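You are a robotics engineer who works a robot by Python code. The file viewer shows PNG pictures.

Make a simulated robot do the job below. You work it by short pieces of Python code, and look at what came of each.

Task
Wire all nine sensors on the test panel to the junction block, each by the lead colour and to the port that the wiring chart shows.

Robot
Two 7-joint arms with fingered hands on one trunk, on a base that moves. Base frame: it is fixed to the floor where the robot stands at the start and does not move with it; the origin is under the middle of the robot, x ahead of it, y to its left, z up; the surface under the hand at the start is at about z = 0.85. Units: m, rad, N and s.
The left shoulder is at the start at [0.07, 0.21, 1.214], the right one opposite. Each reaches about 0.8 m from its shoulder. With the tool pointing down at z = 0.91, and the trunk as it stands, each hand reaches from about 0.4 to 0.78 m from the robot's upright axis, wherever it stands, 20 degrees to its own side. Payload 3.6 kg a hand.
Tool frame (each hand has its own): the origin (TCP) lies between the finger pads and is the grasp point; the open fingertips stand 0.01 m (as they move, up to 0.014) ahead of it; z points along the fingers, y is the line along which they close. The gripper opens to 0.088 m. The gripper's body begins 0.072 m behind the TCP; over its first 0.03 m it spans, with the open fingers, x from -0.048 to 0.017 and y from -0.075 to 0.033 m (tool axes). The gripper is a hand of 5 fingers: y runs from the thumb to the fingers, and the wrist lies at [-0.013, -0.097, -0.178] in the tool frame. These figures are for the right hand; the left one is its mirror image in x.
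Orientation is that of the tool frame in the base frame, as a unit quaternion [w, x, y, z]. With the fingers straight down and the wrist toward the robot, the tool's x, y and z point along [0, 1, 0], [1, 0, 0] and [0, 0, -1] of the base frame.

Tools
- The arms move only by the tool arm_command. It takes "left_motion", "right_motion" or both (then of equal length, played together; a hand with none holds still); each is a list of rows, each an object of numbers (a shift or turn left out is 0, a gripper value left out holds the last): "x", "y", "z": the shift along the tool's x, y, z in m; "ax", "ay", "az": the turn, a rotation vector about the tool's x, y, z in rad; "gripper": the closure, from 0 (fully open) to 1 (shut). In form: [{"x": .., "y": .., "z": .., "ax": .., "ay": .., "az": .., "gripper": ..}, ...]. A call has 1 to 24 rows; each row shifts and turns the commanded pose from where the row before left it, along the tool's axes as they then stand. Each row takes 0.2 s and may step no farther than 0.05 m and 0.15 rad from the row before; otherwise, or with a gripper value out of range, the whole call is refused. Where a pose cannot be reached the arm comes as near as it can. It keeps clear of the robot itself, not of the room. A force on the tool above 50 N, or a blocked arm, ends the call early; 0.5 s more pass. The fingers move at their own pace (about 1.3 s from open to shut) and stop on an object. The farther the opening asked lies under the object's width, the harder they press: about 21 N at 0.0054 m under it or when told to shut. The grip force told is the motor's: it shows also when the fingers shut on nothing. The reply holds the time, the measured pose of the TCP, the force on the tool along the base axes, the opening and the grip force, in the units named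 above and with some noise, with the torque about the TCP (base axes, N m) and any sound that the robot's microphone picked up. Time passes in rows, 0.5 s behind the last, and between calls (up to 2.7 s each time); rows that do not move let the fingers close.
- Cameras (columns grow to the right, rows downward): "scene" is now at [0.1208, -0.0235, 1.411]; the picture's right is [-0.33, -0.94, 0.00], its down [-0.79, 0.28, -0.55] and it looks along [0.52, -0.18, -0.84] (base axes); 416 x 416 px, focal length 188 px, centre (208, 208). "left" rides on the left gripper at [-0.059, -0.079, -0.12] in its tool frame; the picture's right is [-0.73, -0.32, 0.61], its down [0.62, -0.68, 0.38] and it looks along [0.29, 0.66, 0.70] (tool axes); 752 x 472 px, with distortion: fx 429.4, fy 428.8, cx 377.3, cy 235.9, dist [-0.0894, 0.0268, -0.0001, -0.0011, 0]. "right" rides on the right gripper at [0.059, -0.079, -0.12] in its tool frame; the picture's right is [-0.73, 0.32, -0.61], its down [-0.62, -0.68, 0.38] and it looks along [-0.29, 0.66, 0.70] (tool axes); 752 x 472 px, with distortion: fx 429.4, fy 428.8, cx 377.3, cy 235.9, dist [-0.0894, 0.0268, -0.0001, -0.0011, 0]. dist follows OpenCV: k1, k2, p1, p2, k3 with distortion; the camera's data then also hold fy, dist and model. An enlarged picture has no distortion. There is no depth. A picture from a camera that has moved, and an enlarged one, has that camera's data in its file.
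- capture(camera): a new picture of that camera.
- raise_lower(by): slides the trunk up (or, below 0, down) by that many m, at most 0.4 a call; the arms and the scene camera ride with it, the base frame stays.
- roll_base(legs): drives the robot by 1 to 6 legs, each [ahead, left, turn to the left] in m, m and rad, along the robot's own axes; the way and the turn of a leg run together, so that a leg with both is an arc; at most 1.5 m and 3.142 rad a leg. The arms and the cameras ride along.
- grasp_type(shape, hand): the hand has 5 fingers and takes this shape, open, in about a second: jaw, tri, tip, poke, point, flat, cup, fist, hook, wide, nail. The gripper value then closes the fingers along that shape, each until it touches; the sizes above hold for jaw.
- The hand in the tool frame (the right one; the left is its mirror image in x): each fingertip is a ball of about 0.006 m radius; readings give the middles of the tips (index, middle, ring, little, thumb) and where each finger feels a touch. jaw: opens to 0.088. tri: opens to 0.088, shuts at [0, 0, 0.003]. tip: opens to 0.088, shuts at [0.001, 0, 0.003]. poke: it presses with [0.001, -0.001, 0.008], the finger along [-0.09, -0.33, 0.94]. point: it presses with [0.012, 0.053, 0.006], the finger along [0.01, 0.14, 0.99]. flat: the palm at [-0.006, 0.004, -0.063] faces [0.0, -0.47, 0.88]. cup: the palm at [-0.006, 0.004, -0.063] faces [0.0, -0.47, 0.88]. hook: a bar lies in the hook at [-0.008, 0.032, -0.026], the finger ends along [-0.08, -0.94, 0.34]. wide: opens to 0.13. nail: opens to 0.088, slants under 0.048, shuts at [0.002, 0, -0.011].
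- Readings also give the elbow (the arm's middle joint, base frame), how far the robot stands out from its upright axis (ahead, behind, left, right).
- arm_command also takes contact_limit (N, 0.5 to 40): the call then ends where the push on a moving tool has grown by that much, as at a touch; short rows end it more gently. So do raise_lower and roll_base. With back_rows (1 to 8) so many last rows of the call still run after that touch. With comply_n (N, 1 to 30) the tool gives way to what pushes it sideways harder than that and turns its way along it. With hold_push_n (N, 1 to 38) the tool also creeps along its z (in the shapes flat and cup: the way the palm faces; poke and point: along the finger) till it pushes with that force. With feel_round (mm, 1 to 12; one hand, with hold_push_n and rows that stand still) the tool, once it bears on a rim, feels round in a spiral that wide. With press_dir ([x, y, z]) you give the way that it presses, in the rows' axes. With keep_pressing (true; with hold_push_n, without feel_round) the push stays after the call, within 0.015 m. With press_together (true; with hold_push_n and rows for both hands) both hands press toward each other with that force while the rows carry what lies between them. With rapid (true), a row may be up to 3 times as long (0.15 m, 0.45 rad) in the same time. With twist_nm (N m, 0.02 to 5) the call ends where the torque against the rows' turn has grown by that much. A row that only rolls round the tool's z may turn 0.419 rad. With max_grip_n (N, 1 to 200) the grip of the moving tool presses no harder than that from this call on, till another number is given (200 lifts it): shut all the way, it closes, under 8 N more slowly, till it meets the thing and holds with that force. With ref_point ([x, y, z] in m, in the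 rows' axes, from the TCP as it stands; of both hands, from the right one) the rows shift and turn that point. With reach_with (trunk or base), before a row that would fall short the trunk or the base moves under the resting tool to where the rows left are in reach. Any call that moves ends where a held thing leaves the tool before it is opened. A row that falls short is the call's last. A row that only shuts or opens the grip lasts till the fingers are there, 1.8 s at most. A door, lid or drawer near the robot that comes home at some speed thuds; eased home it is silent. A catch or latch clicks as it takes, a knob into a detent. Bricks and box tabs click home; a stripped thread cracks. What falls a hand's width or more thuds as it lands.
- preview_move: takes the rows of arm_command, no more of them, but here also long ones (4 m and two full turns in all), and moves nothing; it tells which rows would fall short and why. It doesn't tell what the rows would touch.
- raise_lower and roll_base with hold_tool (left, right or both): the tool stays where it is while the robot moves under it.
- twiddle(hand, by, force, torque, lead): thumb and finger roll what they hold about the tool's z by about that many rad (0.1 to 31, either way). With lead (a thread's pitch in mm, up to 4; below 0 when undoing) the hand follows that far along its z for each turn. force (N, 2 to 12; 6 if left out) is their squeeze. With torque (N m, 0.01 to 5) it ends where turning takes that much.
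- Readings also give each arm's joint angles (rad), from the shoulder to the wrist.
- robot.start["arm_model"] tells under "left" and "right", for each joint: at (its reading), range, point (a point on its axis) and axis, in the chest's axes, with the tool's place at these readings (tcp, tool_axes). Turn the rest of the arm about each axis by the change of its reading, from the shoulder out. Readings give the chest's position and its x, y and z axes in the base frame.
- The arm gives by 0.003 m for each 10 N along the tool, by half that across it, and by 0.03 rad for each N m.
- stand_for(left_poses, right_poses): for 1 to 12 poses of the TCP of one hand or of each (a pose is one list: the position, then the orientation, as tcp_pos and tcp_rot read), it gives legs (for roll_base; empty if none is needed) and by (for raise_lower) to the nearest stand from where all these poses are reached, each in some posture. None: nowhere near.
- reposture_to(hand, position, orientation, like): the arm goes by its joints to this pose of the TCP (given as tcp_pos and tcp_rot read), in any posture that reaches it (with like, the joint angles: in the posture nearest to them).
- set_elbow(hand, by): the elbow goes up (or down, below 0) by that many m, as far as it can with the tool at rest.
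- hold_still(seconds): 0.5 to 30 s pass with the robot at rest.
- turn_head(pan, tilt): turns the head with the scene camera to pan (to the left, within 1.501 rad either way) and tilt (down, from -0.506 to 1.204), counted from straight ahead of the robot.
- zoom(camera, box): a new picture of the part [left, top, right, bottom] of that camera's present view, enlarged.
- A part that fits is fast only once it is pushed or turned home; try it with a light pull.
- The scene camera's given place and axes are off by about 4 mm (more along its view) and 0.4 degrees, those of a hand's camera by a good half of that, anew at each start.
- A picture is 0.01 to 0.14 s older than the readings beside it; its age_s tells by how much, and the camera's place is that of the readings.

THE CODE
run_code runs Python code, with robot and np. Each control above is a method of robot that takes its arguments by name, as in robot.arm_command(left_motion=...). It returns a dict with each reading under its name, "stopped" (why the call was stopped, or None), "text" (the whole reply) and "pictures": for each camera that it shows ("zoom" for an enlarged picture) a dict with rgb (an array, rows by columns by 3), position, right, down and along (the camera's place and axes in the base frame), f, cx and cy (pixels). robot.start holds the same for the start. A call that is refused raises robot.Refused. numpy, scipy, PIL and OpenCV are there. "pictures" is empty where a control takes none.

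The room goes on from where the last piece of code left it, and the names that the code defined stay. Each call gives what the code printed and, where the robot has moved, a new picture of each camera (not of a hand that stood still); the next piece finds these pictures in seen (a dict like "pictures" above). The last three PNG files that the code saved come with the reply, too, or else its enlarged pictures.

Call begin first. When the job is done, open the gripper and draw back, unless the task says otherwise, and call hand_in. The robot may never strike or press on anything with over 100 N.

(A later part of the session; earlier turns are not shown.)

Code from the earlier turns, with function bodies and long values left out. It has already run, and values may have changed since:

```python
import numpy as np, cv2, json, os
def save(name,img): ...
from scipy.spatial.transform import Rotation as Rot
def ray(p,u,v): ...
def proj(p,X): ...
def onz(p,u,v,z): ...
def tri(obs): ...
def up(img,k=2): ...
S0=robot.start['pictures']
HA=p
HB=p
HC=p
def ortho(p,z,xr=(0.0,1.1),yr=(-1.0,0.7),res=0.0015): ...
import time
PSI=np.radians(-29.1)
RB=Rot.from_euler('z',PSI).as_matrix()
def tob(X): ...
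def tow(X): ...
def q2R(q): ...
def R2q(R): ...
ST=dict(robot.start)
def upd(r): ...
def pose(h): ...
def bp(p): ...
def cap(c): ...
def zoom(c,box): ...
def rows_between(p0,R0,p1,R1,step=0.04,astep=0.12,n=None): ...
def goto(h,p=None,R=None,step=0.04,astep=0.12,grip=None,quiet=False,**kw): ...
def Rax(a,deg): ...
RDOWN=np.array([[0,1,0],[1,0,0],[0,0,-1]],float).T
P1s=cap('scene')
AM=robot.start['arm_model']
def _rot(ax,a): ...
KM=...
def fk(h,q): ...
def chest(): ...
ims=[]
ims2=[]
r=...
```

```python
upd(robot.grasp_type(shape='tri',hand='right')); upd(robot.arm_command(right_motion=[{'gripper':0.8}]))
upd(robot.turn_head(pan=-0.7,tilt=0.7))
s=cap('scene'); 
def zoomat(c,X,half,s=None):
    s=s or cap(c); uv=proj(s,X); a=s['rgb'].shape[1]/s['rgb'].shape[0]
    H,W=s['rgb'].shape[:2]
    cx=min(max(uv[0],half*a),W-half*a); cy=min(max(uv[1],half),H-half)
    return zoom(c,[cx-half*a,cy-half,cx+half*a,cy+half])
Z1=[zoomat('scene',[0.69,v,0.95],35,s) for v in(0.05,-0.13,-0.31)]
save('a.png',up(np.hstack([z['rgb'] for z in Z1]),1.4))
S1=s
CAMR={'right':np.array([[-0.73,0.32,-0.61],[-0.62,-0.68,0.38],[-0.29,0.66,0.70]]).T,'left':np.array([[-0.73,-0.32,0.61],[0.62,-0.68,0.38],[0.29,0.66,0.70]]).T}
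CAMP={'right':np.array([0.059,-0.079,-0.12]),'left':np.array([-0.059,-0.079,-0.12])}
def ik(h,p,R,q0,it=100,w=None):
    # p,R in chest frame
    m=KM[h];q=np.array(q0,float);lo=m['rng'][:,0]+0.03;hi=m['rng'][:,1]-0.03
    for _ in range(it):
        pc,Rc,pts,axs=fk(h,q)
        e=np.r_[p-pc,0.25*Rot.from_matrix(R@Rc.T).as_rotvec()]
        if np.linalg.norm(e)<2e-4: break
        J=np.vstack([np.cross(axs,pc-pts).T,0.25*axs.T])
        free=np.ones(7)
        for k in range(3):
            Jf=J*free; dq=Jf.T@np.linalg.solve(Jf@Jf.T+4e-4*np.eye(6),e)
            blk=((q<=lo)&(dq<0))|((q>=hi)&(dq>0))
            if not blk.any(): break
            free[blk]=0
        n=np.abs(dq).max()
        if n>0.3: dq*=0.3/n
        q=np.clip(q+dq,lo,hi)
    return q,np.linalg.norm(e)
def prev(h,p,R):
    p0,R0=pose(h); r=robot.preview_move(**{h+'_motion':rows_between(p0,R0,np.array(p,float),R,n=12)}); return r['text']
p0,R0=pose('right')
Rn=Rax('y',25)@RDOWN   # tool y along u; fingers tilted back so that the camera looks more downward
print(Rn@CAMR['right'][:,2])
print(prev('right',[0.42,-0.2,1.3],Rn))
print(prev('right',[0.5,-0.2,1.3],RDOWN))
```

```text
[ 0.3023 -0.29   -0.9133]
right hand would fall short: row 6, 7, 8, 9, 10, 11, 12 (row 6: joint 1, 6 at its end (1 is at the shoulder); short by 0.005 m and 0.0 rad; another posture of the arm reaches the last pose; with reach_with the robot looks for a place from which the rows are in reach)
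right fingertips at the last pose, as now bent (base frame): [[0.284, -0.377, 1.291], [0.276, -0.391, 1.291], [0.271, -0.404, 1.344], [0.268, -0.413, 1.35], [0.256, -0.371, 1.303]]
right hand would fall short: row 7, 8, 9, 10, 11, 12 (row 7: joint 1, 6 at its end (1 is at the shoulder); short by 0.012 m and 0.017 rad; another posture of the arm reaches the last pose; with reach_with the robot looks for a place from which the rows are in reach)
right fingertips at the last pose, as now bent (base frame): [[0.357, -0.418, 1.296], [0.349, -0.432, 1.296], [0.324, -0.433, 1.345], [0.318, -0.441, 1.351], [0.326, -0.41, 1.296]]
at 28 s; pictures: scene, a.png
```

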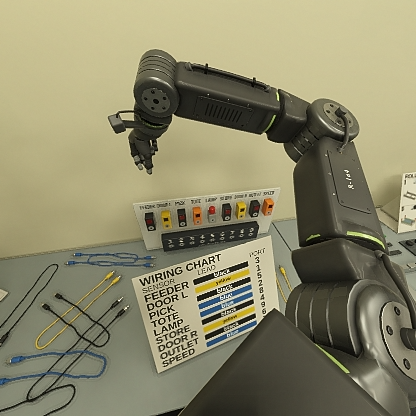

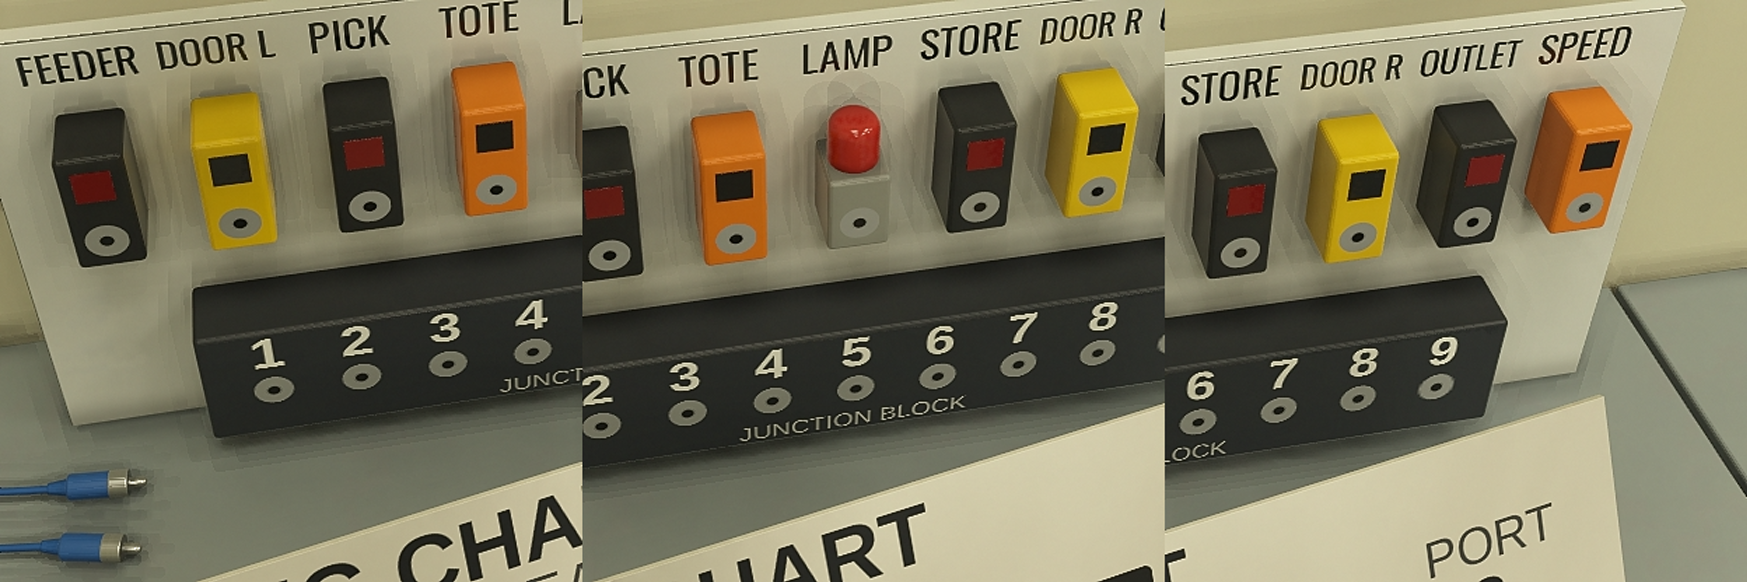

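```python
HCb=bp(HC); P1s_=P1s
def crop(p,u,v,half=12,k=12):
    M=np.array([[k,0,-(u-half)*k],[0,k,-(v-half)*k]],float)
    im=cv2.warpAffine(p['rgb'],M,(2*half*k,2*half*k),flags=cv2.INTER_CUBIC)
    cv2.drawMarker(im,(half*k,half*k),(255,0,0),cv2.MARKER_CROSS,20,1); return im
obs={'TL':[(HCb,204,232),(P1s,203.7,262)],'TR':[(HCb,399,252),(P1s,366.5,281)],'BL':[(HCb,195.5,343),(P1s,196.5,358.5)],'BR':[(HCb,369.5,370.5),(P1s,345.5,382)]}
for k,o in obs.items(): print(k,tri(o))
save('a.png',np.vstack([np.hstack([crop(*o[i]) for o in obs.values()]) for i in(0,1)]))
print(prev('right',[0.45,-0.1,1.3],Rax('y',25)@RDOWN))
```

```text
TL (array([0.4082, 0.1518, 1.1112]), [0.0011, 0.0011])
TR (array([ 0.4761, -0.2509,  1.1142]), [0.001, 0.001])
BL (array([0.2265, 0.11  , 0.9957]), [0.0013, 0.0013])
BR (array([ 0.3174, -0.2631,  0.8918]), [0.002, 0.002])
right hand would fall short: row 9, 10, 11, 12 (row 9: joint 1, 3, 6 at its end (1 is at the shoulder); short by 0.003 m and 0.0 rad; another posture of the arm reaches the last pose; with reach_with the robot looks for a place from which the rows are in reach)
right fingertips at the last pose, as now bent (base frame): [[0.359, -0.305, 1.291], [0.351, -0.319, 1.291], [0.346, -0.331, 1.344], [0.343, -0.341, 1.35], [0.331, -0.299, 1.303]]
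at 28 s; pictures: scene, a.png
```

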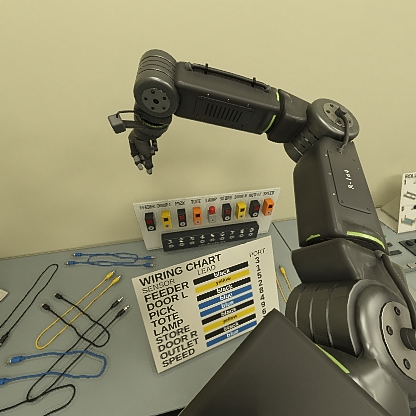

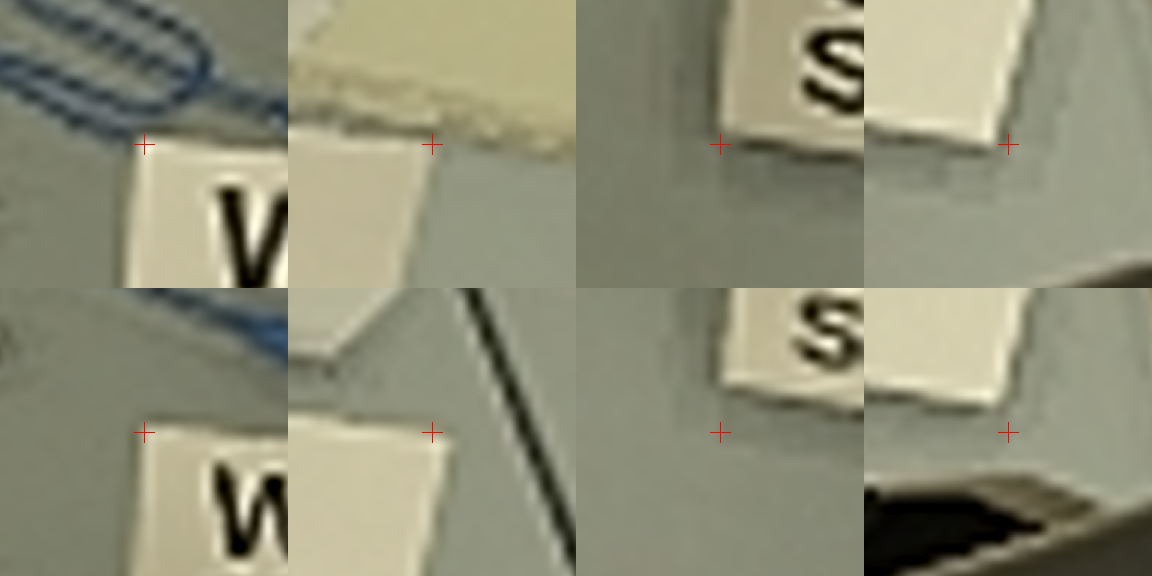

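```python
ZT=0.843
def boxd(P,c,R,hs):
    d=np.abs((P-c)@R)-hs
    return np.linalg.norm(np.maximum(d,0),axis=-1)+np.minimum(d.max(-1),0)
def mkchart(TL,TR,BL,BR):
    TL,TR,BL,BR=map(np.array,(TL,TR,BL,BR))
    ev=(TL-TR+BL-BR);w=np.linalg.norm(ev)/2;ev/=np.linalg.norm(ev)
    eu=(TL+TR-BL-BR);eu-=ev*(eu@ev);hh=np.linalg.norm(eu)/2;eu/=np.linalg.norm(eu)
    return ((TL+TR+BL+BR)/4,np.array([np.cross(ev,eu),ev,eu]).T,np.array([0.003,w/2,hh/2]))
OBS={'bench':(np.array([0.477,0,ZT-0.02]),np.eye(3),np.array([0.3,3,0.02])),
 'side':(np.array([-0.8,0.74,ZT-0.02]),np.eye(3),np.array([0.977,0.3,0.02])),
 'wall':(np.array([1.275,0,1]),np.eye(3),np.array([0.5,3,2])),
 'chart':mkchart([0.408,0.152,1.112],[0.476,-0.255,1.112],[0.26,0.125,ZT],[0.334,-0.285,ZT]),
 'panel':(np.array([0.755,-0.135,0.97]),np.eye(3),np.array([0.02,0.33,0.13])),
 'sens':(np.array([0.72,-0.135,1.01]),np.eye(3),np.array([0.03,0.29,0.04])),
 'block':(np.array([0.715,-0.135,0.885]),np.eye(3),np.array([0.03,0.25,0.042])),
 'mailer':(np.array([0.45,0.85,0.98]),np.eye(3),np.array([0.25,0.17,0.15]))}
def handpts(h):
    s=1 if h=='right' else -1
    L=[(0,0.015,-0.003,0.008),(0,-0.015,-0.003,0.008),(0,0.03,-0.025,0.011),(0,-0.032,-0.025,0.012),(0.005,0.03,-0.05,0.012),(0,-0.042,-0.05,0.015),
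       (-0.008,0.012,-0.04,0.012),(-0.022,0.012,-0.04,0.012),(-0.036,0.008,-0.047,0.012),(0.0,0.015,-0.078,0.018),(-0.032,0.012,-0.078,0.016),(0,-0.05,-0.08,0.02),(-0.03,-0.02,-0.09,0.02),
       (-0.013,-0.04,-0.105,0.036),(-0.013,-0.062,-0.132,0.047),(0.059,-0.083,-0.127,0.024),(0.03,-0.078,-0.135,0.018)]
    L=np.array(L);L[:,0]*=s;return L[:,:3],L[:,3]
HP={h:handpts(h) for h in('left','right')}
def armpts(h,q,c,Rc):
    p,R,pts,_=fk(h,q)
    sh,el,wr=pts[1],pts[3],pts[5]
    t=np.linspace(0,1,8)[:,None]
    P=np.vstack([sh+(el-sh)*t,el+(wr-el)*t,p+HP[h][0]@R.T])
    rad=np.r_[np.full(8,0.06),np.linspace(0.058,0.05,8),HP[h][1]]
    return c+P@Rc.T,rad
def clear(h,q,c=None,Rc=None,skip_tip=False):
    if c is None: c,Rc=chest()
    P,rad=armpts(h,q,c,Rc)
    if skip_tip: P=np.delete(P,[16,17,18,19],0);rad=np.delete(rad,[16,17,18,19])
    best=(9,None,None)
    for k,o in OBS.items():
        d=boxd(P,*o)-rad;i=int(d.argmin())
        if d[i]<best[0]: best=(round(float(d[i]),4),k,i)
    return best
rng=np.random.default_rng(0)
def iks(h,p,R,c=None,Rc=None,n=12,seeds=()):
    if c is None: c,Rc=chest()
    m=KM[h];out=[]
    for k in range(n+len(seeds)):
        q0=seeds[k] if k<len(seeds) else rng.uniform(m['rng'][:,0],m['rng'][:,1])
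        q,e=ik(h,Rc.T@(np.array(p)-c),Rc.T@R,q0,it=60)
        if e<1e-3: out.append(q)
    return out
def margin(h,q): m=KM[h]['rng'];return float(np.minimum(q-m[:,0],m[:,1]-q).min())
def camtool(h,cpos,tgt,roll):
    a=np.array(tgt,float)-cpos;a/=np.linalg.norm(a)
    r=np.cross(a,[0.05,0,1]);r/=np.linalg.norm(r);d=np.cross(a,r)
    Rcam=np.array([r,d,a]).T@Rax('z',roll)
    R=Rcam@Rot.from_matrix(CAMR[h]).as_matrix().T
    return np.array(cpos)-R@CAMP[h],R
def pathclear(h,q0,q1,n=15):
    return min(clear(h,q0+(q1-q0)*t) for t in np.linspace(0,1,n))
def plan_look(h,cpos,tgt,n=3,rolls=range(0,360,20)):
    q0=np.array(ST[h+'_joint angles']);res=[]
    for roll in rolls:
        p,R=camtool(h,cpos,tgt,roll)
        for q in iks(h,p,R,n=n,seeds=[q0]):
            cl=pathclear(h,q0,q)
            if cl[0]>0.04: res.append((float(np.abs(q-q0).max()+0.2*np.abs(q-q0).sum()-2*min(margin(h,q),0.3)),roll,p,R,q,cl))
    res.sort(key=lambda x:x[0]);return res
def repost(h,p,R,q=None):
    kw={} if q is None else dict(like=[float(x) for x in q])
    r=upd(robot.reposture_to(hand=h,position=[float(x) for x in tow(p)],orientation=R2q(RB@R),**kw))
    print(h,'at',pose(h)[0],'q',ST[h+'_joint angles']);return r
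t=time.time()
res=plan_look('right',[0.55,-0.42,1.36],[0.5,-0.15,0.9]);print(time.time()-t)
for r in res[:4]: print(r[0],r[1],r[2],r[4],r[5])
resL=plan_look('left',[0.45,0.38,1.32],[0.52,0.05,0.9])
for r in resL[:4]: print(r[0],r[1],r[2],r[4],r[5])
```

```text
2.689941644668579
1.910814414263514 120 [ 0.5121 -0.3296  1.2395] [ 1.193   2.0954 -1.3444  1.5476  2.5213 -1.3837  1.0611] (0.1015, 'chart', 24)
1.9111602609691571 120 [ 0.5121 -0.3296  1.2395] [ 1.192   2.0954 -1.344   1.5473  2.522  -1.3837  1.0606] (0.1014, 'chart', 24)
1.9292634915039637 140 [ 0.5193 -0.3231  1.2425] [ 1.4279  2.1277 -1.3799  1.6773  2.2921 -1.3837  1.5887] (0.1199, 'chart', 24)
1.9835394581633676 160 [ 0.5285 -0.3191  1.2439] [ 1.4699  2.1346 -1.3409  1.7731  2.1528 -1.3837  2.0571] (0.1253, 'chart', 18)
1.754020576648478 220 [0.4613 0.2639 1.2174] [-1.0984  2.5356  0.9048  1.7034  2.7062 -0.5779  1.8084] (0.1506, 'chart', 16)
2.5196394736472136 200 [0.4712 0.2637 1.2192] [-1.1219  2.5356  1.0195  1.7325  2.3627 -0.6275  2.4841] (0.1528, 'chart', 16)
3.4900918136431835 300 [0.4411 0.2871 1.1959] [ 1.4038  0.5034 -1.4012  1.1012  2.3741 -1.371   0.4185] (0.0466, 'mailer', 26)
3.7044401142016032 220 [0.4613 0.2639 1.2174] [ 1.7924  0.7103 -1.8745  1.7026  2.2641 -0.7228  2.1162] (0.1175, 'mailer', 26)
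at 28 s; pictures: none, as the robot has not moved
```

```python
_,_,p,R,q,_=res[0]; repost('right',p,R,q)
upd(robot.grasp_type(shape='tri',hand='left')); upd(robot.arm_command(left_motion=[{'gripper':0.8}]))
_,_,p,R,q,_=resL[0]; repost('left',p,R,q)
V1r=cap('right');V1l=cap('left')
```

```text
right at [ 0.5133 -0.3296  1.238 ] q [1.23, 2.094, -1.372, 1.552, 2.505, -1.388, 1.063]
left at [0.4607 0.2643 1.2181] q [-1.093, 2.525, 0.897, 1.721, 2.709, -0.569, 1.805]
at 36 s; pictures: scene, right, left
```

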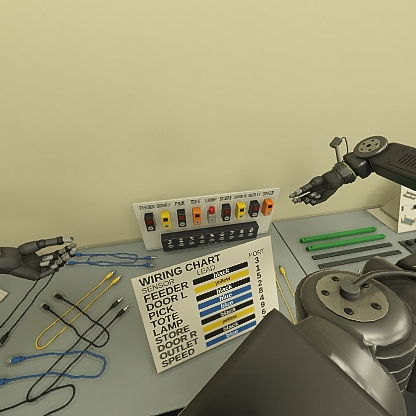

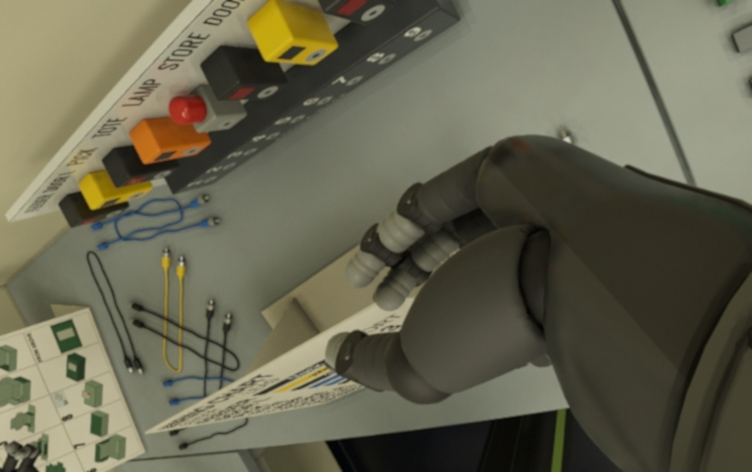

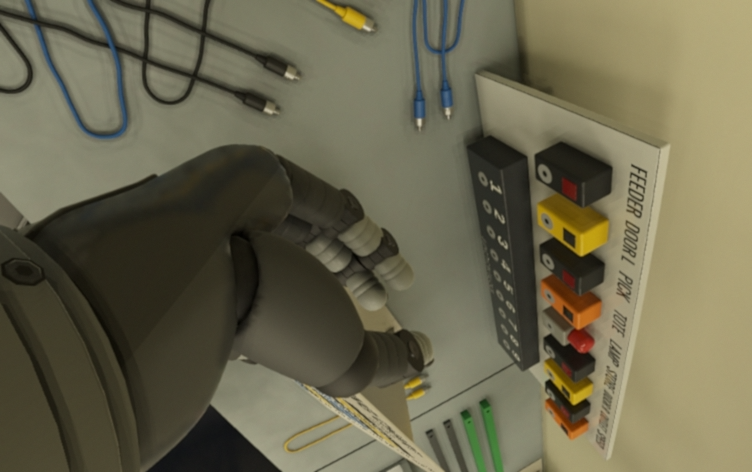

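```python
def cropw(p,u,v,half=12,k=8,mark=True):
    M=np.array([[k,0,-(u-half)*k],[0,k,-(v-half)*k]],float)
    im=cv2.warpAffine(p['rgb'],M,(int(2*half*k),int(2*half*k)),flags=cv2.INTER_CUBIC)
    if mark: cv2.drawMarker(im,(int(half*k),int(half*k)),(255,0,0),cv2.MARKER_CROSS,9,1)
    return im
def dark(p,u,v,r=4,it=3):
    g=p['rgb'].astype(float).mean(2)
    for _ in range(it):
        y,x=np.mgrid[int(round(v))-r:int(round(v))+r+1,int(round(u))-r:int(round(u))+r+1]
        w=g[y,x];m=(x-u)**2+(y-v)**2<=r*r
        th=(w[m].min()+np.percentile(w[m],85))/2
        ww=np.maximum(th-w,0)*m;u,v=(ww*x).sum()/ww.sum(),(ww*y).sum()/ww.sum()
    return u,v
f=1/1.4
zs=[(0,107,241),(0,240,223),(0,370,206),(1,736,239),(1,859,223),(1,980,207),(2,1357,237),(2,1472,222),(2,1584,207)]
zp=[(0,274,390),(0,361,376),(0,447,363),(1,772,401),(1,855,388),(1,937,376),(2,1279,410),(2,1358,398),(2,1436,386)]
def zz(i,u,v): return (Z1[i],)+dark(Z1[i],u*f-416*i,v*f,r=6)
ZS=[zz(*a) for a in zs];ZP=[zz(*a) for a in zp]
print('feeder',tri([ZS[0],(V1l,547,172)]),'doorL',tri([ZS[1],(V1l,547,219)]),'pick',tri([ZS[2],(V1l,548,260)]),'tote',tri([ZS[3],(V1l,549,294)]))
print('p1',tri([ZP[0],(V1l,483,180)]),'p2',tri([ZP[1],(V1l,488,206)]))
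print('outlet',tri([ZS[7],(V1r,373,12)]),'store',tri([ZS[5],(V1r,267,92)]),'p9',tri([ZP[8],(V1r,421,36)]))
print('TL',tri([(HCb,203.3,231.3),(P1s,203.7,261.5),(V1r,146,431)]))
print('plate',onz(V1r,262,312,ZT+0.004),onz(V1l,398,330,ZT+0.004),onz(V1l,411,425,ZT+0.004))
def orthob(p,z,ur=(0.1,0.85),vr=(-0.7,0.8),res=0.0012): return ortho(p,z,ur,vr,res)
save('a.png',orthob(V1r,ZT));save('b.png',orthob(V1l,ZT))
```

```text
feeder (array([0.6761, 0.1276, 1.0233]), [0.0041, 0.0041]) doorL (array([0.6757, 0.0664, 1.022 ]), [0.0032, 0.0032]) pick (array([0.6747, 0.005 , 1.0224]), [0.0032, 0.0032]) tote (array([ 0.6751, -0.0561,  1.0218]), [0.0032, 0.0032])
p1 (array([0.668 , 0.0644, 0.9076]), [0.004, 0.004]) p2 (array([0.6705, 0.0192, 0.905 ]), [0.0044, 0.0044])
outlet (array([ 0.6844, -0.3067,  1.0075]), [0.0007, 0.0007]) store (array([ 0.6814, -0.18  ,  1.0128]), [0.0019, 0.0019]) p9 (array([ 0.6791, -0.3036,  0.8869]), [0.0006, 0.0006])
TL (array([0.4117, 0.1538, 1.1088]), [0.0005, 0.0006, 0.0002])
plate [0.4525 0.1569 0.847 ] [ 0.5053 -0.1948  0.847 ] [ 0.4538 -0.4972  0.847 ]
at 36 s; pictures: a.png, b.png
```

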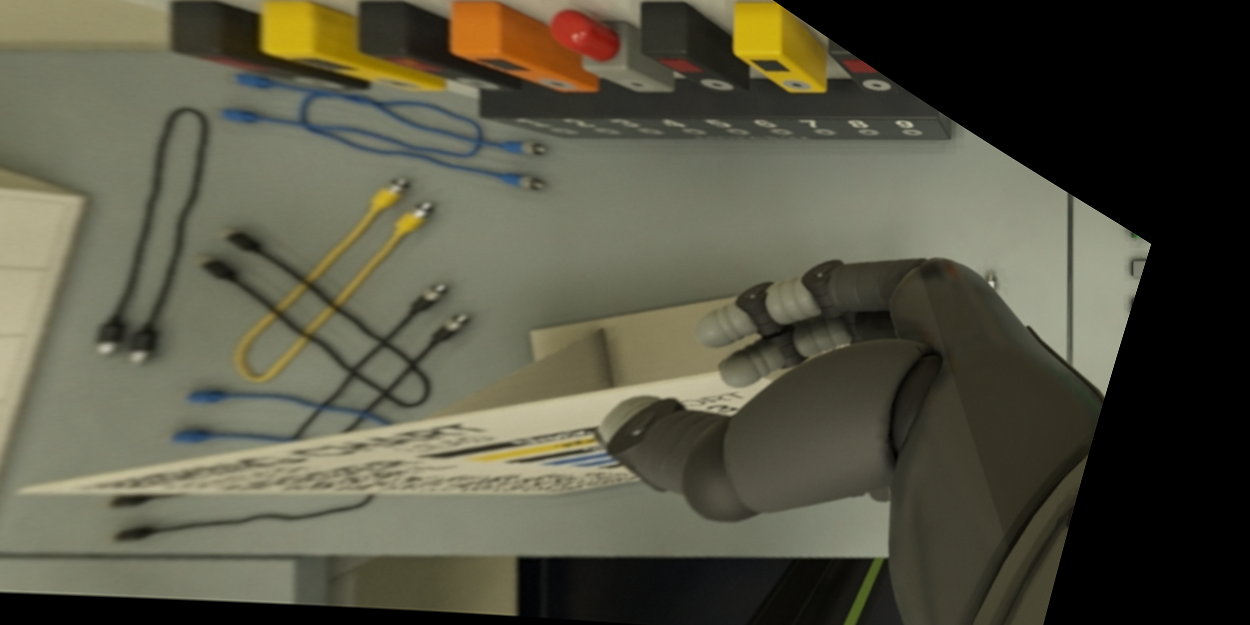

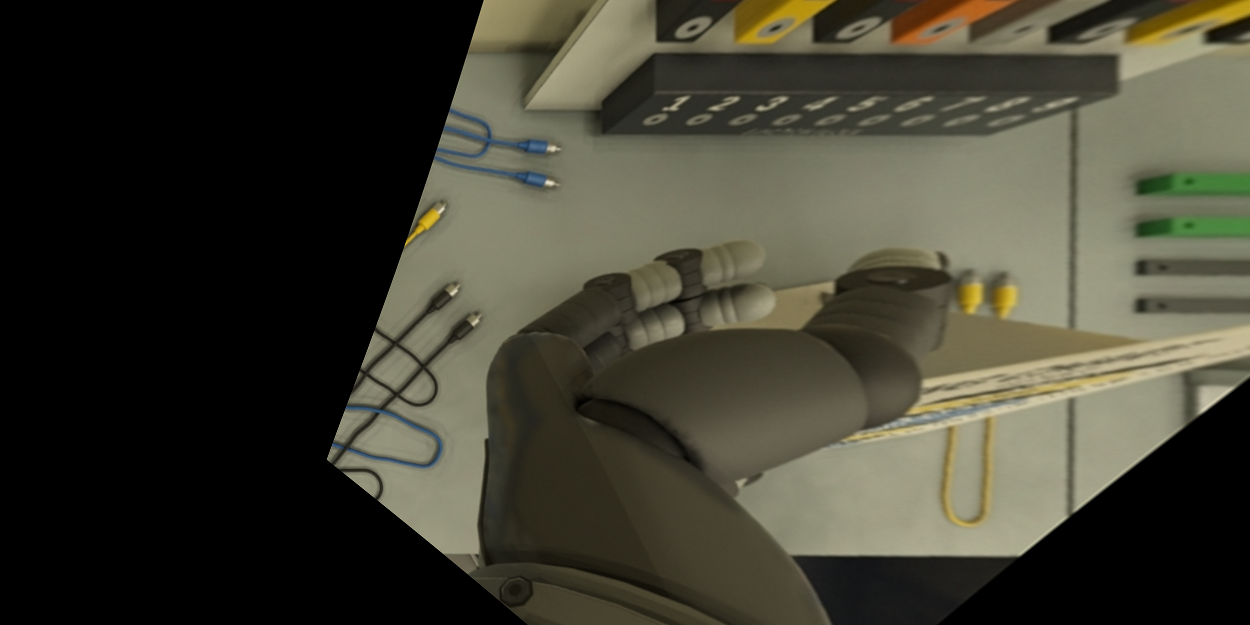

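```python
OBS['plate']=mkchart([0.453,0.157,ZT+0.003],[0.523,-0.25,ZT+0.003],[0.26,0.125,ZT+0.002],[0.334,-0.285,ZT+0.002])
res=plan_look('right',[0.05,-0.62,1.15],[0.1,0.0,0.65],n=4)
for r in res[:4]: print(r[0],r[1],r[2],r[4],r[5])
```

```text
1.8578021106590379 260 [ 0.0885 -0.5047  1.0534] [ 0.8807  2.5254 -2.5135  1.5895  2.8323 -1.1444  2.2381] (0.1188, 'chart', 16)
2.256114300796866 280 [ 0.0858 -0.5107  1.0457] [ 0.8594  2.4189 -2.5183  1.5437  2.8323 -1.1875  2.5938] (0.1153, 'chart', 16)
4.629367720918604 260 [ 0.0885 -0.5047  1.0534] [ 0.8867  2.5317 -2.5088  1.5885 -0.3206  1.1478 -0.895 ] (0.1367, 'chart', 16)
4.637804618328495 260 [ 0.0885 -0.5047  1.0534] [ 0.8888  2.5339 -2.5071  1.5884 -0.3246  1.1489 -0.8919] (0.1367, 'chart', 16)
at 36 s; pictures: none, as the robot has not moved
```

```python
_,_,p,R,q,_=res[0]; repost('right',p,R,q)
V2r=cap('right'); print(V2r['position'],V2r['along'],V2r['right'])
save('a.png',up(np.ascontiguousarray(np.rot90(V2r['rgb'],1)),1.5))
print(ST['stands out'])
```

```text
right at [ 0.0882 -0.5045  1.0541] q [0.883, 2.522, -2.52, 1.58, 2.836, -1.155, 2.231]
[ 0.0516 -0.621   1.1481] [ 0.0605  0.7796 -0.6233] [-0.0609  0.6262  0.7773]
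[0.594, 0.284, 0.445, 0.618]
at 39 s; pictures: scene, right, a.png
```

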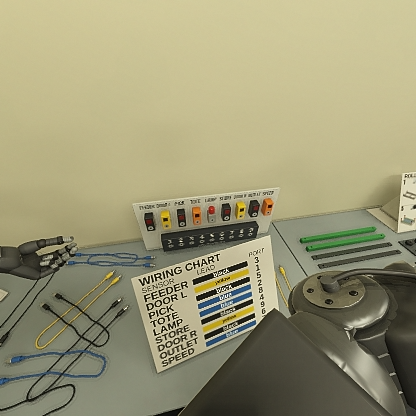

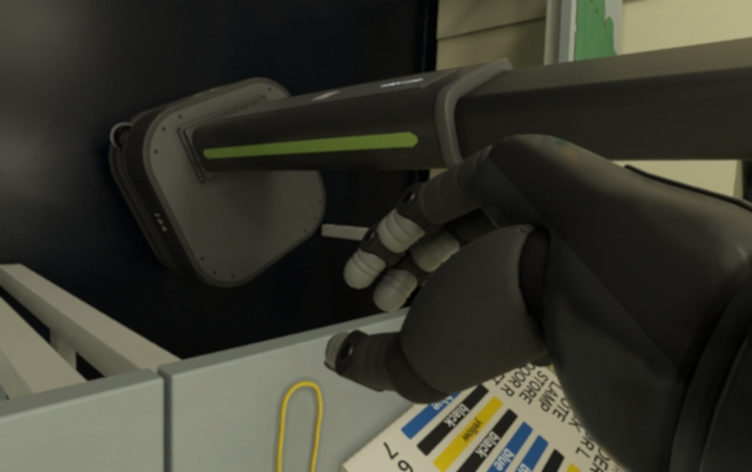

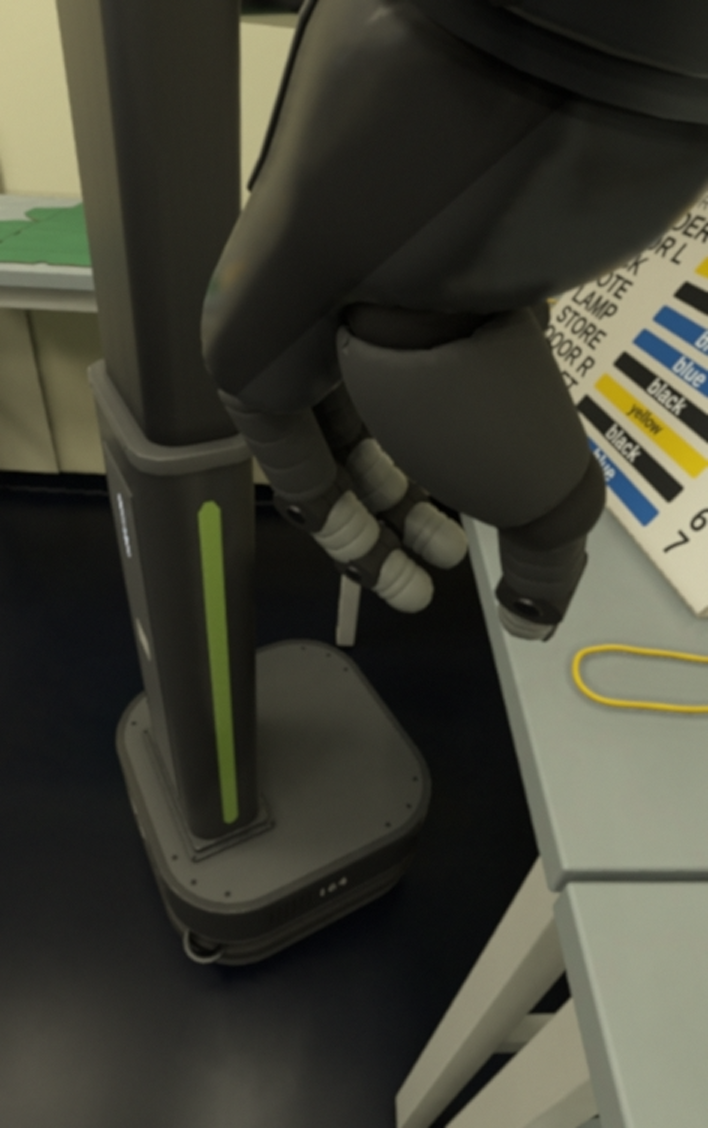

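```python
for uv in[(600,163),(600,62),(440,168),(440,70),(700,160),(700,46),(300,168)]:
    o,d=ray(V2r,*uv);o=tow(o);d=tow(d)
    print(uv,[ (o+d*(y-o[1])/d[1]) for y in(-0.09,0,0.09)])
for z in(0.15,0.2,0.25):
    print(z,[tow(onz(V2r,*uv,z))[:2] for uv in[(140,128),(262,78),(326,205),(215,285)]])
print('legfoot',onz(V2r,322,230,0),onz(V2r,5,268,0))
```

```text
(600, 163) [array([-0.0674, -0.09  ,  1.0458]), array([-0.0317,  0.    ,  1.0266]), array([0.004 , 0.09  , 1.0073])]
(600, 62) [array([-0.1741, -0.09  ,  1.0501]), array([-0.1585, -0.    ,  1.0316]), array([-0.1429,  0.09  ,  1.0131])]
(440, 168) [array([-0.0628, -0.09  ,  0.8416]), array([-0.0262,  0.    ,  0.7838]), array([0.0104, 0.09  , 0.7261])]
(440, 70) [array([-0.1907, -0.09  ,  0.8703]), array([-0.1782,  0.    ,  0.8179]), array([-0.1657,  0.09  ,  0.7656])]
(700, 160) [array([-0.0699, -0.09  ,  1.1384]), array([-0.0347,  0.    ,  1.1366]), array([0.0006, 0.09  , 1.1348])]
(700, 46) [array([-0.1768, -0.09  ,  1.1332]), array([-0.1617,  0.    ,  1.1304]), array([-0.1466,  0.09  ,  1.1275])]
(300, 168) [array([-0.067 , -0.09  ,  0.5547]), array([-0.0312,  0.    ,  0.4429]), array([0.0045, 0.09  , 0.3311])]
0.15 [array([-0.1977, -0.1536]), array([-0.2122,  0.2134]), array([0.2121, 0.2866]), array([ 0.2212, -0.1579])]
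0.2 [array([-0.2007, -0.1744]), array([-0.2144,  0.1742]), array([0.1886, 0.2438]), array([ 0.1972, -0.1785])]
0.25 [array([-0.2037, -0.1951]), array([-0.2167,  0.1351]), array([0.1651, 0.201 ]), array([ 0.1733, -0.199 ])]
legfoot [0.1381 0.4864 0.    ] [ 0.2204 -0.4435  0.    ]
at 39 s; pictures: none, as the robot has not moved
```

```python
def _rotb(ax,a):
    N=len(a);K=np.zeros((N,3,3));K[:,0,1]=-ax[:,2];K[:,0,2]=ax[:,1];K[:,1,0]=ax[:,2];K[:,1,2]=-ax[:,0];K[:,2,0]=-ax[:,1];K[:,2,1]=ax[:,0]
    return np.eye(3)+np.sin(a)[:,None,None]*K+(1-np.cos(a))[:,None,None]*(K@K)
def fkb(h,Q):
    m=KM[h];N=len(Q);R=np.tile(np.eye(3),(N,1,1));t=np.zeros((N,3));pts=np.zeros((N,7,3));axs=np.zeros((N,7,3))
    for i in range(7):
        p=R@m['pt'][i]+t;a=R@m['ax'][i];pts[:,i]=p;axs[:,i]=a
        Ri=_rotb(a,Q[:,i]-m['at'][i]);R=Ri@R;t=np.einsum('nij,nj->ni',Ri,t-p)+p
    return R@m['tcp']+t,R@m['R'],pts,axs
def ikb(h,P,R,Q0,it=40,mg=0.05):
    m=KM[h];Q=Q0.copy();lo=m['rng'][:,0]+mg;hi=m['rng'][:,1]-mg
    E=np.full(len(Q),9.);act=np.arange(len(Q))
    for _ in range(it):
        q=Q[act];pc,Rc,pts,axs=fkb(h,q)
        e=np.hstack([P[act]-pc,0.25*Rot.from_matrix(R[act]@Rc.transpose(0,2,1)).as_rotvec()])
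        E[act]=np.linalg.norm(e,axis=1);k=E[act]>3e-4
        act=act[k]
        if len(act)==0: break
        q=q[k];e=e[k];J=np.concatenate([np.cross(axs[k],pc[k][:,None]-pts[k]),0.25*axs[k]],2).transpose(0,2,1)
        free=np.ones((len(q),7))
        for kk in range(2):
            Jf=J*free[:,None,:]
            dq=(Jf.transpose(0,2,1)@np.linalg.solve(Jf@Jf.transpose(0,2,1)+4e-4*np.eye(6),e[:,:,None]))[:,:,0]
            free[((q<=lo)&(dq<0))|((q>=hi)&(dq>0))]=0
        n=np.abs(dq).max(1,keepdims=True);dq*=np.minimum(1,0.5/np.maximum(n,1e-9))
        Q[act]=np.clip(q+dq,lo,hi)
    return Q,E
def armptsb(h,Q,C,RC):
    p,R,pts,_=fkb(h,Q);t=np.linspace(0,1,8)[None,:,None]
    sh,el,wr=pts[:,1:2],pts[:,3:4],pts[:,5:6]
    P=np.concatenate([sh+(el-sh)*t,el+(wr-el)*t,p[:,None]+np.einsum('nij,kj->nki',R,HP[h][0])],1)
    rad=np.r_[np.full(8,0.06),np.linspace(0.058,0.05,8),HP[h][1]]
    return C[:,None]+np.einsum('nij,nkj->nki',RC,P),rad,P
def clearb(h,Q,C,RC,names=None,lo=0,hi=None):
    P,rad,Pl=armptsb(h,Q,C,RC)
    keep=np.r_[0:16,20:len(rad)]
    d=np.min([(boxd(P[:,keep],*OBS[k])-rad[keep]).min(1) for k in (names or OBS)],0)
    # own trunk and head (chest frame)
    ds=(boxd(Pl[:,5:],np.array([-0.03,0,0.0]),np.eye(3),np.array([0.16,0.14,0.28]))-rad[5:]).min(1)
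    return d,ds
def plugdir(h,opt,th):
    s=(1 if opt=='A' else -1)*(1 if h=='right' else -1);t=np.radians(th)
    return np.array([s*np.cos(t),0,np.sin(t)])
def toolR(h,opt,th,yaw=0,roll=0):
    # plug horizontal along yaw; roll about the plug axis (0: hand above)
    d=plugdir(h,opt,th);s=np.sign(d[0]);dn=np.array([-s*d[2],0,abs(d[0])])
    T=np.array([d,dn,np.cross(d,dn)]).T
    W=np.array([[1,0,0],[0,0,-1],np.cross([1,0,0],[0,0,-1])]).T
    return Rax('z',yaw)@Rax('x',roll)@W@T.T
def search(h,cands,n=10,names=None):
    # cands: list of (p,R,bu,bv,head_deg,cz)
    m=KM[h];M=len(cands)
    C=np.repeat(np.array([[c[2],c[3],c[5]] for c in cands]),n,0);RC=np.repeat(np.array([Rax('z',c[4]) for c in cands]),n,0)
    P=np.repeat(np.array([c[0] for c in cands]),n,0);R=np.repeat(np.array([c[1] for c in cands]),n,0)
    Pl=np.einsum('nji,nj->ni',RC,P-C);Rl=RC.transpose(0,2,1)@R
    Q,E=ikb(h,Pl,Rl,rng.uniform(m['rng'][:,0],m['rng'][:,1],(M*n,7)))
    d,ds=clearb(h,Q,C,RC,names)
    mg=np.minimum(Q-m['rng'][:,0],m['rng'][:,1]-Q).min(1)
    ok=(E<1e-3)&(ds>0)
    return Q.reshape(M,n,7),ok.reshape(M,n),d.reshape(M,n),mg.reshape(M,n)
import itertools
t=time.time()
for h in('right','left'):
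  for opt in 'AB':
    for th in(30,45):
      line=[]
      for roll in(-45,-20,0,20,45):
        out=[]
        for v in(0.064,-0.12,-0.304):
            R=toolR(h,opt,th,0,roll);p=np.array([0.655,v,0.885])
            cs=[(p,R,bu,bv,hd,cz) for bu in(0.15,) for bv in(-0.12,0.0,0.15) for hd in(-25,0,25) for cz in(1.3,1.39)]
            Q,ok,d,mg=search(h,cs,6,['chart'])
            sc=np.where(ok&(mg>0.1),d,-1);out.append(int(sc.max()*1000))
        line.append((roll,out))
      print(h,opt,th,line)
print(time.time()-t)
```

```text
right A 30 [(-45, [-1000, -1000, 26]), (-20, [-1000, -1000, 64]), (0, [-1000, -39, 54]), (20, [80, 62, 30]), (45, [74, 34, 72])]
right A 45 [(-45, [-1000, -1000, -11]), (-20, [-1000, -43, 38]), (0, [-1000, -37, 7]), (20, [37, 28, 7]), (45, [46, 21, 40])]
right B 30 [(-45, [53, 77, 48]), (-20, [92, 58, 84]), (0, [45, 39, 134]), (20, [60, 53, 173]), (45, [42, 79, 190])]
right B 45 [(-45, [71, 36, 29]), (-20, [58, 17, 71]), (0, [34, 21, 118]), (20, [43, 45, 154]), (45, [9, 66, 160])]
left A 30 [(-45, [94, 62, 27]), (-20, [80, 47, -1000]), (0, [-1000, -1000, -1000]), (20, [-1000, -1000, -1000]), (45, [-1000, -1000, -1000])]
left A 45 [(-45, [53, 42, 0]), (-20, [44, 12, -1000]), (0, [-51, -1000, -1000]), (20, [-1000, -1000, -1000]), (45, [-1000, -1000, -1000])]
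left B 30 [(-45, [187, 102, 65]), (-20, [154, 100, 82]), (0, [124, 73, 68]), (20, [111, 81, 41]), (45, [99, 69, 40])]
left B 45 [(-45, [169, 85, 42]), (-20, [134, 76, 61]), (0, [104, 65, -22]), (20, [86, 58, 31]), (45, [51, 40, -1000])]
19.917168378829956
at 39 s; pictures: none, as the robot has not moved
```

```python
def best_list(h,p,R,bases,n=10,names=None,top=4,mgw=0.25):
    cs=[(np.array(p),R)+tuple(b) for b in bases]
    Q,ok,d,mg=search(h,cs,n,names)
    sc=np.where(ok,np.minimum(d,0.07)+mgw*np.minimum(mg,0.3),-1)
    o=np.argsort(-sc.max(1))[:top]
    return [(bases[i],Q[i,sc[i].argmax()],round(float(d[i,sc[i].argmax()]),3),round(float(mg[i,sc[i].argmax()]),2)) for i in o if sc[i].max()>-1]
NM=['chart','wall','mailer']
for h in('left','right'):
  for base in[(0.15,0.12,0,1.38),(0.15,0.0,0,1.38),(0.15,-0.12,0,1.38),(0.15,-0.12,0,1.3),(0.15,0,0,1.3)]:
    print(h,base)
    for v,z in[(0.064,0.885),(-0.12,0.885),(-0.304,0.885),(0.128,1.0),(-0.118,1.0),(-0.364,1.0)]:
        L=best_list(h,[0.655,v,z],toolR(h,'B',35),[base],n=60,names=NM)
        print('   ',v,z,[(np.round(l[1],2),l[2],l[3]) for l in L])
```

```text
left (0.15, 0.12, 0, 1.38)
    0.064 0.885 [(array([ 0.78,  0.28, -1.56,  1.27,  0.42, -0.37, -0.29]), 0.09, 0.68)]
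    -0.12 0.885 []
    -0.304 0.885 []
    0.128 1.0 [(array([ 0.9 ,  0.59, -1.46,  1.75,  0.63, -0.6 , -0.4 ]), 0.106, 0.76)]
    -0.118 1.0 [(array([ 1.03, -0.18, -1.64,  1.08,  0.54, -0.62, -0.12]), 0.073, 0.22)]
    -0.364 1.0 []
left (0.15, 0.0, 0, 1.38)
    0.064 0.885 [(array([ 0.91,  0.58, -1.76,  1.43,  0.34, -0.18, -0.09]), 0.08, 0.81)]
    -0.12 0.885 [(array([ 1.15, -0.04, -2.24,  1.1 , -0.12, -0.32,  0.96]), 0.052, 0.32)]
    -0.304 0.885 []
    0.128 1.0 [(array([ 1.45,  0.81, -2.19,  1.81,  0.11, -0.17,  0.43]), 0.105, 0.37)]
    -0.118 1.0 [(array([ 1.34,  0.14, -2.03,  1.51,  0.36, -0.51,  0.44]), 0.075, 0.53)]
    -0.364 1.0 []
left (0.15, -0.12, 0, 1.38)
    0.064 0.885 [(array([ 1.13,  0.76, -2.12,  1.42, -2.03, -0.15,  2.41]), 0.063, 0.45)]
    -0.12 0.885 [(array([ 1.16,  0.33, -2.18,  1.37, -0.38, -0.29,  1.01]), 0.05, 0.39)]
    -0.304 0.885 [(array([ 1.02, -0.21, -2.1 ,  0.83,  0.22, -0.26,  0.51]), 0.006, 0.19)]
    0.128 1.0 [(array([ 1.31,  1.11, -1.99,  1.71, -0.81,  0.19,  1.14]), 0.105, 0.57)]
    -0.118 1.0 [(array([ 1.05,  0.58, -1.66,  1.75,  0.55, -0.53, -0.18]), 0.071, 0.77)]
    -0.364 1.0 [(array([ 1.06, -0.21, -1.68,  1.04,  0.56, -0.6 , -0.09]), 0.04, 0.19)]
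left (0.15, -0.12, 0, 1.3)
    0.064 0.885 [(array([ 1.36,  0.89, -2.19,  1.69,  2.  ,  0.04, -1.56]), 0.066, 0.38)]
    -0.12 0.885 [(array([ 1.39,  0.4 , -2.22,  1.65, -0.07, -0.37,  0.82]), 0.058, 0.34)]
    -0.304 0.885 [(array([ 1.28, -0.12, -2.12,  1.2 ,  0.36, -0.43,  0.55]), 0.026, 0.28)]
    0.128 1.0 [(array([ 1.65,  1.2 , -2.16,  1.88, -1.09,  0.28,  1.54]), 0.105, 0.41)]
    -0.118 1.0 [(array([ 1.33,  0.62, -1.76,  1.91,  0.68, -0.6 , -0.07]), 0.075, 0.6)]
    -0.364 1.0 [(array([ 1.23, -0.15, -1.65,  1.25,  0.67, -0.75, -0.05]), 0.04, 0.25)]
left (0.15, 0, 0, 1.3)
    0.064 0.885 [(array([ 1.24,  0.66, -2.  ,  1.71,  0.21, -0.29,  0.27]), 0.093, 0.56)]
    -0.12 0.885 [(array([ 1.4 ,  0.01, -2.27,  1.41,  0.1 , -0.43,  0.9 ]), 0.065, 0.3)]
    -0.304 0.885 []
    0.128 1.0 [(array([ 0.6 ,  0.86, -0.85,  1.98,  1.07, -0.84, -0.94]), 0.105, 0.53)]
    -0.118 1.0 [(array([ 1.59,  0.16, -2.07,  1.68,  0.54, -0.54,  0.49]), 0.075, 0.49)]
    -0.364 1.0 []
right (0.15, 0.12, 0, 1.38)
    0.064 0.885 [(array([ 1.2 ,  0.45, -2.23,  1.43,  2.45,  0.26, -1.86]), 0.021, 0.33)]
    -0.12 0.885 [(array([ 1.31, -0.15,  2.48,  1.35, -0.83, -1.32,  2.73]), 0.028, 0.08)]
    -0.304 0.885 [(array([ 0.86,  0.93, -1.75,  0.75, -0.04,  0.84,  0.18]), 0.053, 0.58)]
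    0.128 1.0 [(array([ 1.36,  0.47, -2.07,  1.73,  0.25, -0.42,  0.43]), 0.08, 0.5)]
    -0.118 1.0 [(array([ 1.41,  1.07, -2.13,  1.73, -0.61,  0.13,  0.99]), 0.04, 0.44)]
    -0.364 1.0 [(array([ 0.56,  1.14, -0.82,  0.97, -0.82,  1.05,  0.64]), 0.105, 0.36)]
right (0.15, 0.0, 0, 1.38)
    0.064 0.885 [(array([ 1.19,  0.12, -2.26,  1.26, -0.29, -0.34,  1.08]), 0.025, 0.3)]
    -0.12 0.885 [(array([ 1.18,  0.62, -2.2 ,  1.45, -1.12, -0.19,  1.61]), -0.003, 0.37)]
    -0.304 0.885 [(array([ 0.2 ,  0.7 , -0.4 ,  1.22,  1.65, -0.83, -2.19]), 0.085, 0.58)]
    0.128 1.0 [(array([ 1.47,  0.03, -2.22,  1.49,  0.24, -0.46,  0.79]), 0.086, 0.34)]
    -0.118 1.0 [(array([ 1.48,  0.77, -2.23,  1.81, -0.02, -0.19,  0.6 ]), 0.046, 0.33)]
    -0.364 1.0 [(array([ 0.52,  1.2 , -0.94,  1.46, -0.96,  0.68,  0.97]), 0.105, 0.74)]
right (0.15, -0.12, 0, 1.38)
    0.064 0.885 [(array([ 1.01, -0.2 , -2.07,  0.83,  0.24, -0.27,  0.45]), -0.005, 0.2)]
    -0.12 0.885 [(array([ 1.2 ,  0.3 , -2.25,  1.37, -0.47, -0.31,  1.17]), 0.012, 0.31)]
    -0.304 0.885 [(array([ 0.78,  0.83, -1.56,  1.42,  1.99, -0.16, -1.89]), 0.105, 0.87)]
    0.128 1.0 [(array([ 1.3 , -0.3 , -2.07,  1.03, -2.51,  0.45, -2.81]), 0.075, 0.11)]
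    -0.118 1.0 [(array([ 1.45,  0.44, -2.18,  1.74,  0.12, -0.4 ,  0.64]), 0.048, 0.39)]
    -0.364 1.0 [(array([ 0.5 ,  1.06, -0.93,  1.72, -1.54,  0.55,  1.58]), 0.105, 0.79)]
right (0.15, -0.12, 0, 1.3)
    0.064 0.885 [(array([ 1.49, -0.31, -2.52,  1.2 ,  0.07, -0.36,  1.33]), 0.029, 0.05)]
    -0.12 0.885 [(array([ 1.13,  0.52, -1.86,  1.65,  0.34, -0.41,  0.11]), 0.019, 0.7)]
    -0.304 0.885 [(array([ 1.34,  0.91, -2.15,  1.69,  2.46,  0.02, -2.04]), 0.105, 0.4)]
    0.128 1.0 [(array([ 1.5 , -0.24, -2.01,  1.23,  0.79, -0.55,  0.3 ]), 0.074, 0.16)]
    -0.118 1.0 [(array([ 1.6 ,  0.52, -2.1 ,  1.91,  0.47, -0.46,  0.37]), 0.045, 0.46)]
    -0.364 1.0 [(array([ 0.3 ,  0.98, -0.42,  1.89,  1.42, -0.91, -1.4 ]), 0.105, 0.5)]
right (0.15, 0, 0, 1.3)
    0.064 0.885 [(array([ 1.42,  0.18, -2.28,  1.54, -0.03, -0.42,  0.95]), 0.029, 0.28)]
    -0.12 0.885 [(array([ 1.35,  0.75, -2.18,  1.72, -0.19, -0.17,  0.71]), -0.001, 0.39)]
    -0.304 0.885 [(array([ 0.43,  1.07, -0.88,  1.52, -1.21,  0.59,  1.15]), 0.106, 0.83)]
    0.128 1.0 [(array([ 1.53,  0.16, -2.  ,  1.66,  0.58, -0.58,  0.39]), 0.08, 0.56)]
    -0.118 1.0 [(array([ 1.64,  0.88, -2.17,  1.98,  0.72, -0.27, -0.07]), 0.04, 0.4)]
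    -0.364 1.0 [(array([ 0.19,  1.12, -0.26,  1.63, -1.34,  0.98,  1.31]), 0.105, 0.43)]
at 39 s; pictures: none, as the robot has not moved
```

```python
upd(robot.raise_lower(by=0.05))
def nearq(h,p,R,qref,n=40,c=None,Rc=None,spread=0.5):
    if c is None: c,Rc=chest()
    Q0=np.array(qref)+rng.normal(0,spread,(n,7));Q0[0]=qref
    Q0=np.clip(Q0,KM[h]['rng'][:,0],KM[h]['rng'][:,1])
    Q,E=ikb(h,np.tile(Rc.T@(np.array(p)-c),(n,1)),np.tile(Rc.T@R,(n,1,1)),Q0)
    sc=np.where(E<1e-3,np.linalg.norm(Q-qref,axis=1),99);return Q[sc.argmin()],sc.min()
c,Rc=chest()
for h,s in(('right',-1),('left',1)):
    p=c+Rc@np.array([0.45,0.22*s,-0.12]);R=Rc@toolR(h,'B',35)
    q,d=nearq(h,p,R,np.array([1.3,0.7,-1.7,1.9,0.8,-0.7,0.0]));q0=np.array(ST[h+'_joint angles'])
    print(h,p,q,d,pathclear(h,q0,q,30))
    print(np.array([c+Rc@fk(h,q0+(q-q0)*t)[0] for t in np.linspace(0,1,7)]))
    globals()['HQ'+h]=(p,R,q)
```

```text
right [0.5016 0.0255 1.2618] [ 1.5198  1.4245 -1.4005  2.2449  1.7423 -0.8178 -0.9932] 1.6340536858248862 (-0.0168, 'chart', 26)
[[ 0.0867 -0.5068  1.1033]
 [ 0.2099 -0.4344  1.0618]
 [ 0.303  -0.3405  1.056 ]
 [ 0.3684 -0.2491  1.0726]
 [ 0.424  -0.1644  1.1045]
 [ 0.4759 -0.0743  1.1625]
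 [ 0.5016  0.0255  1.2618]]
left [0.2877 0.41   1.2623] [ 1.5392  1.4242 -1.4209  2.2444  1.7434 -0.8153 -0.9932] 1.6333868252388912 (0.1839, 'chart', 16)
[[0.4585 0.2623 1.2697]
 [0.388  0.4009 1.3093]
 [0.2935 0.4905 1.3286]
 [0.2237 0.5204 1.3088]
 [0.2102 0.5042 1.2729]
 [0.2426 0.4615 1.2539]
 [0.2877 0.41   1.2622]]
at 40 s; pictures: scene, right, left
```

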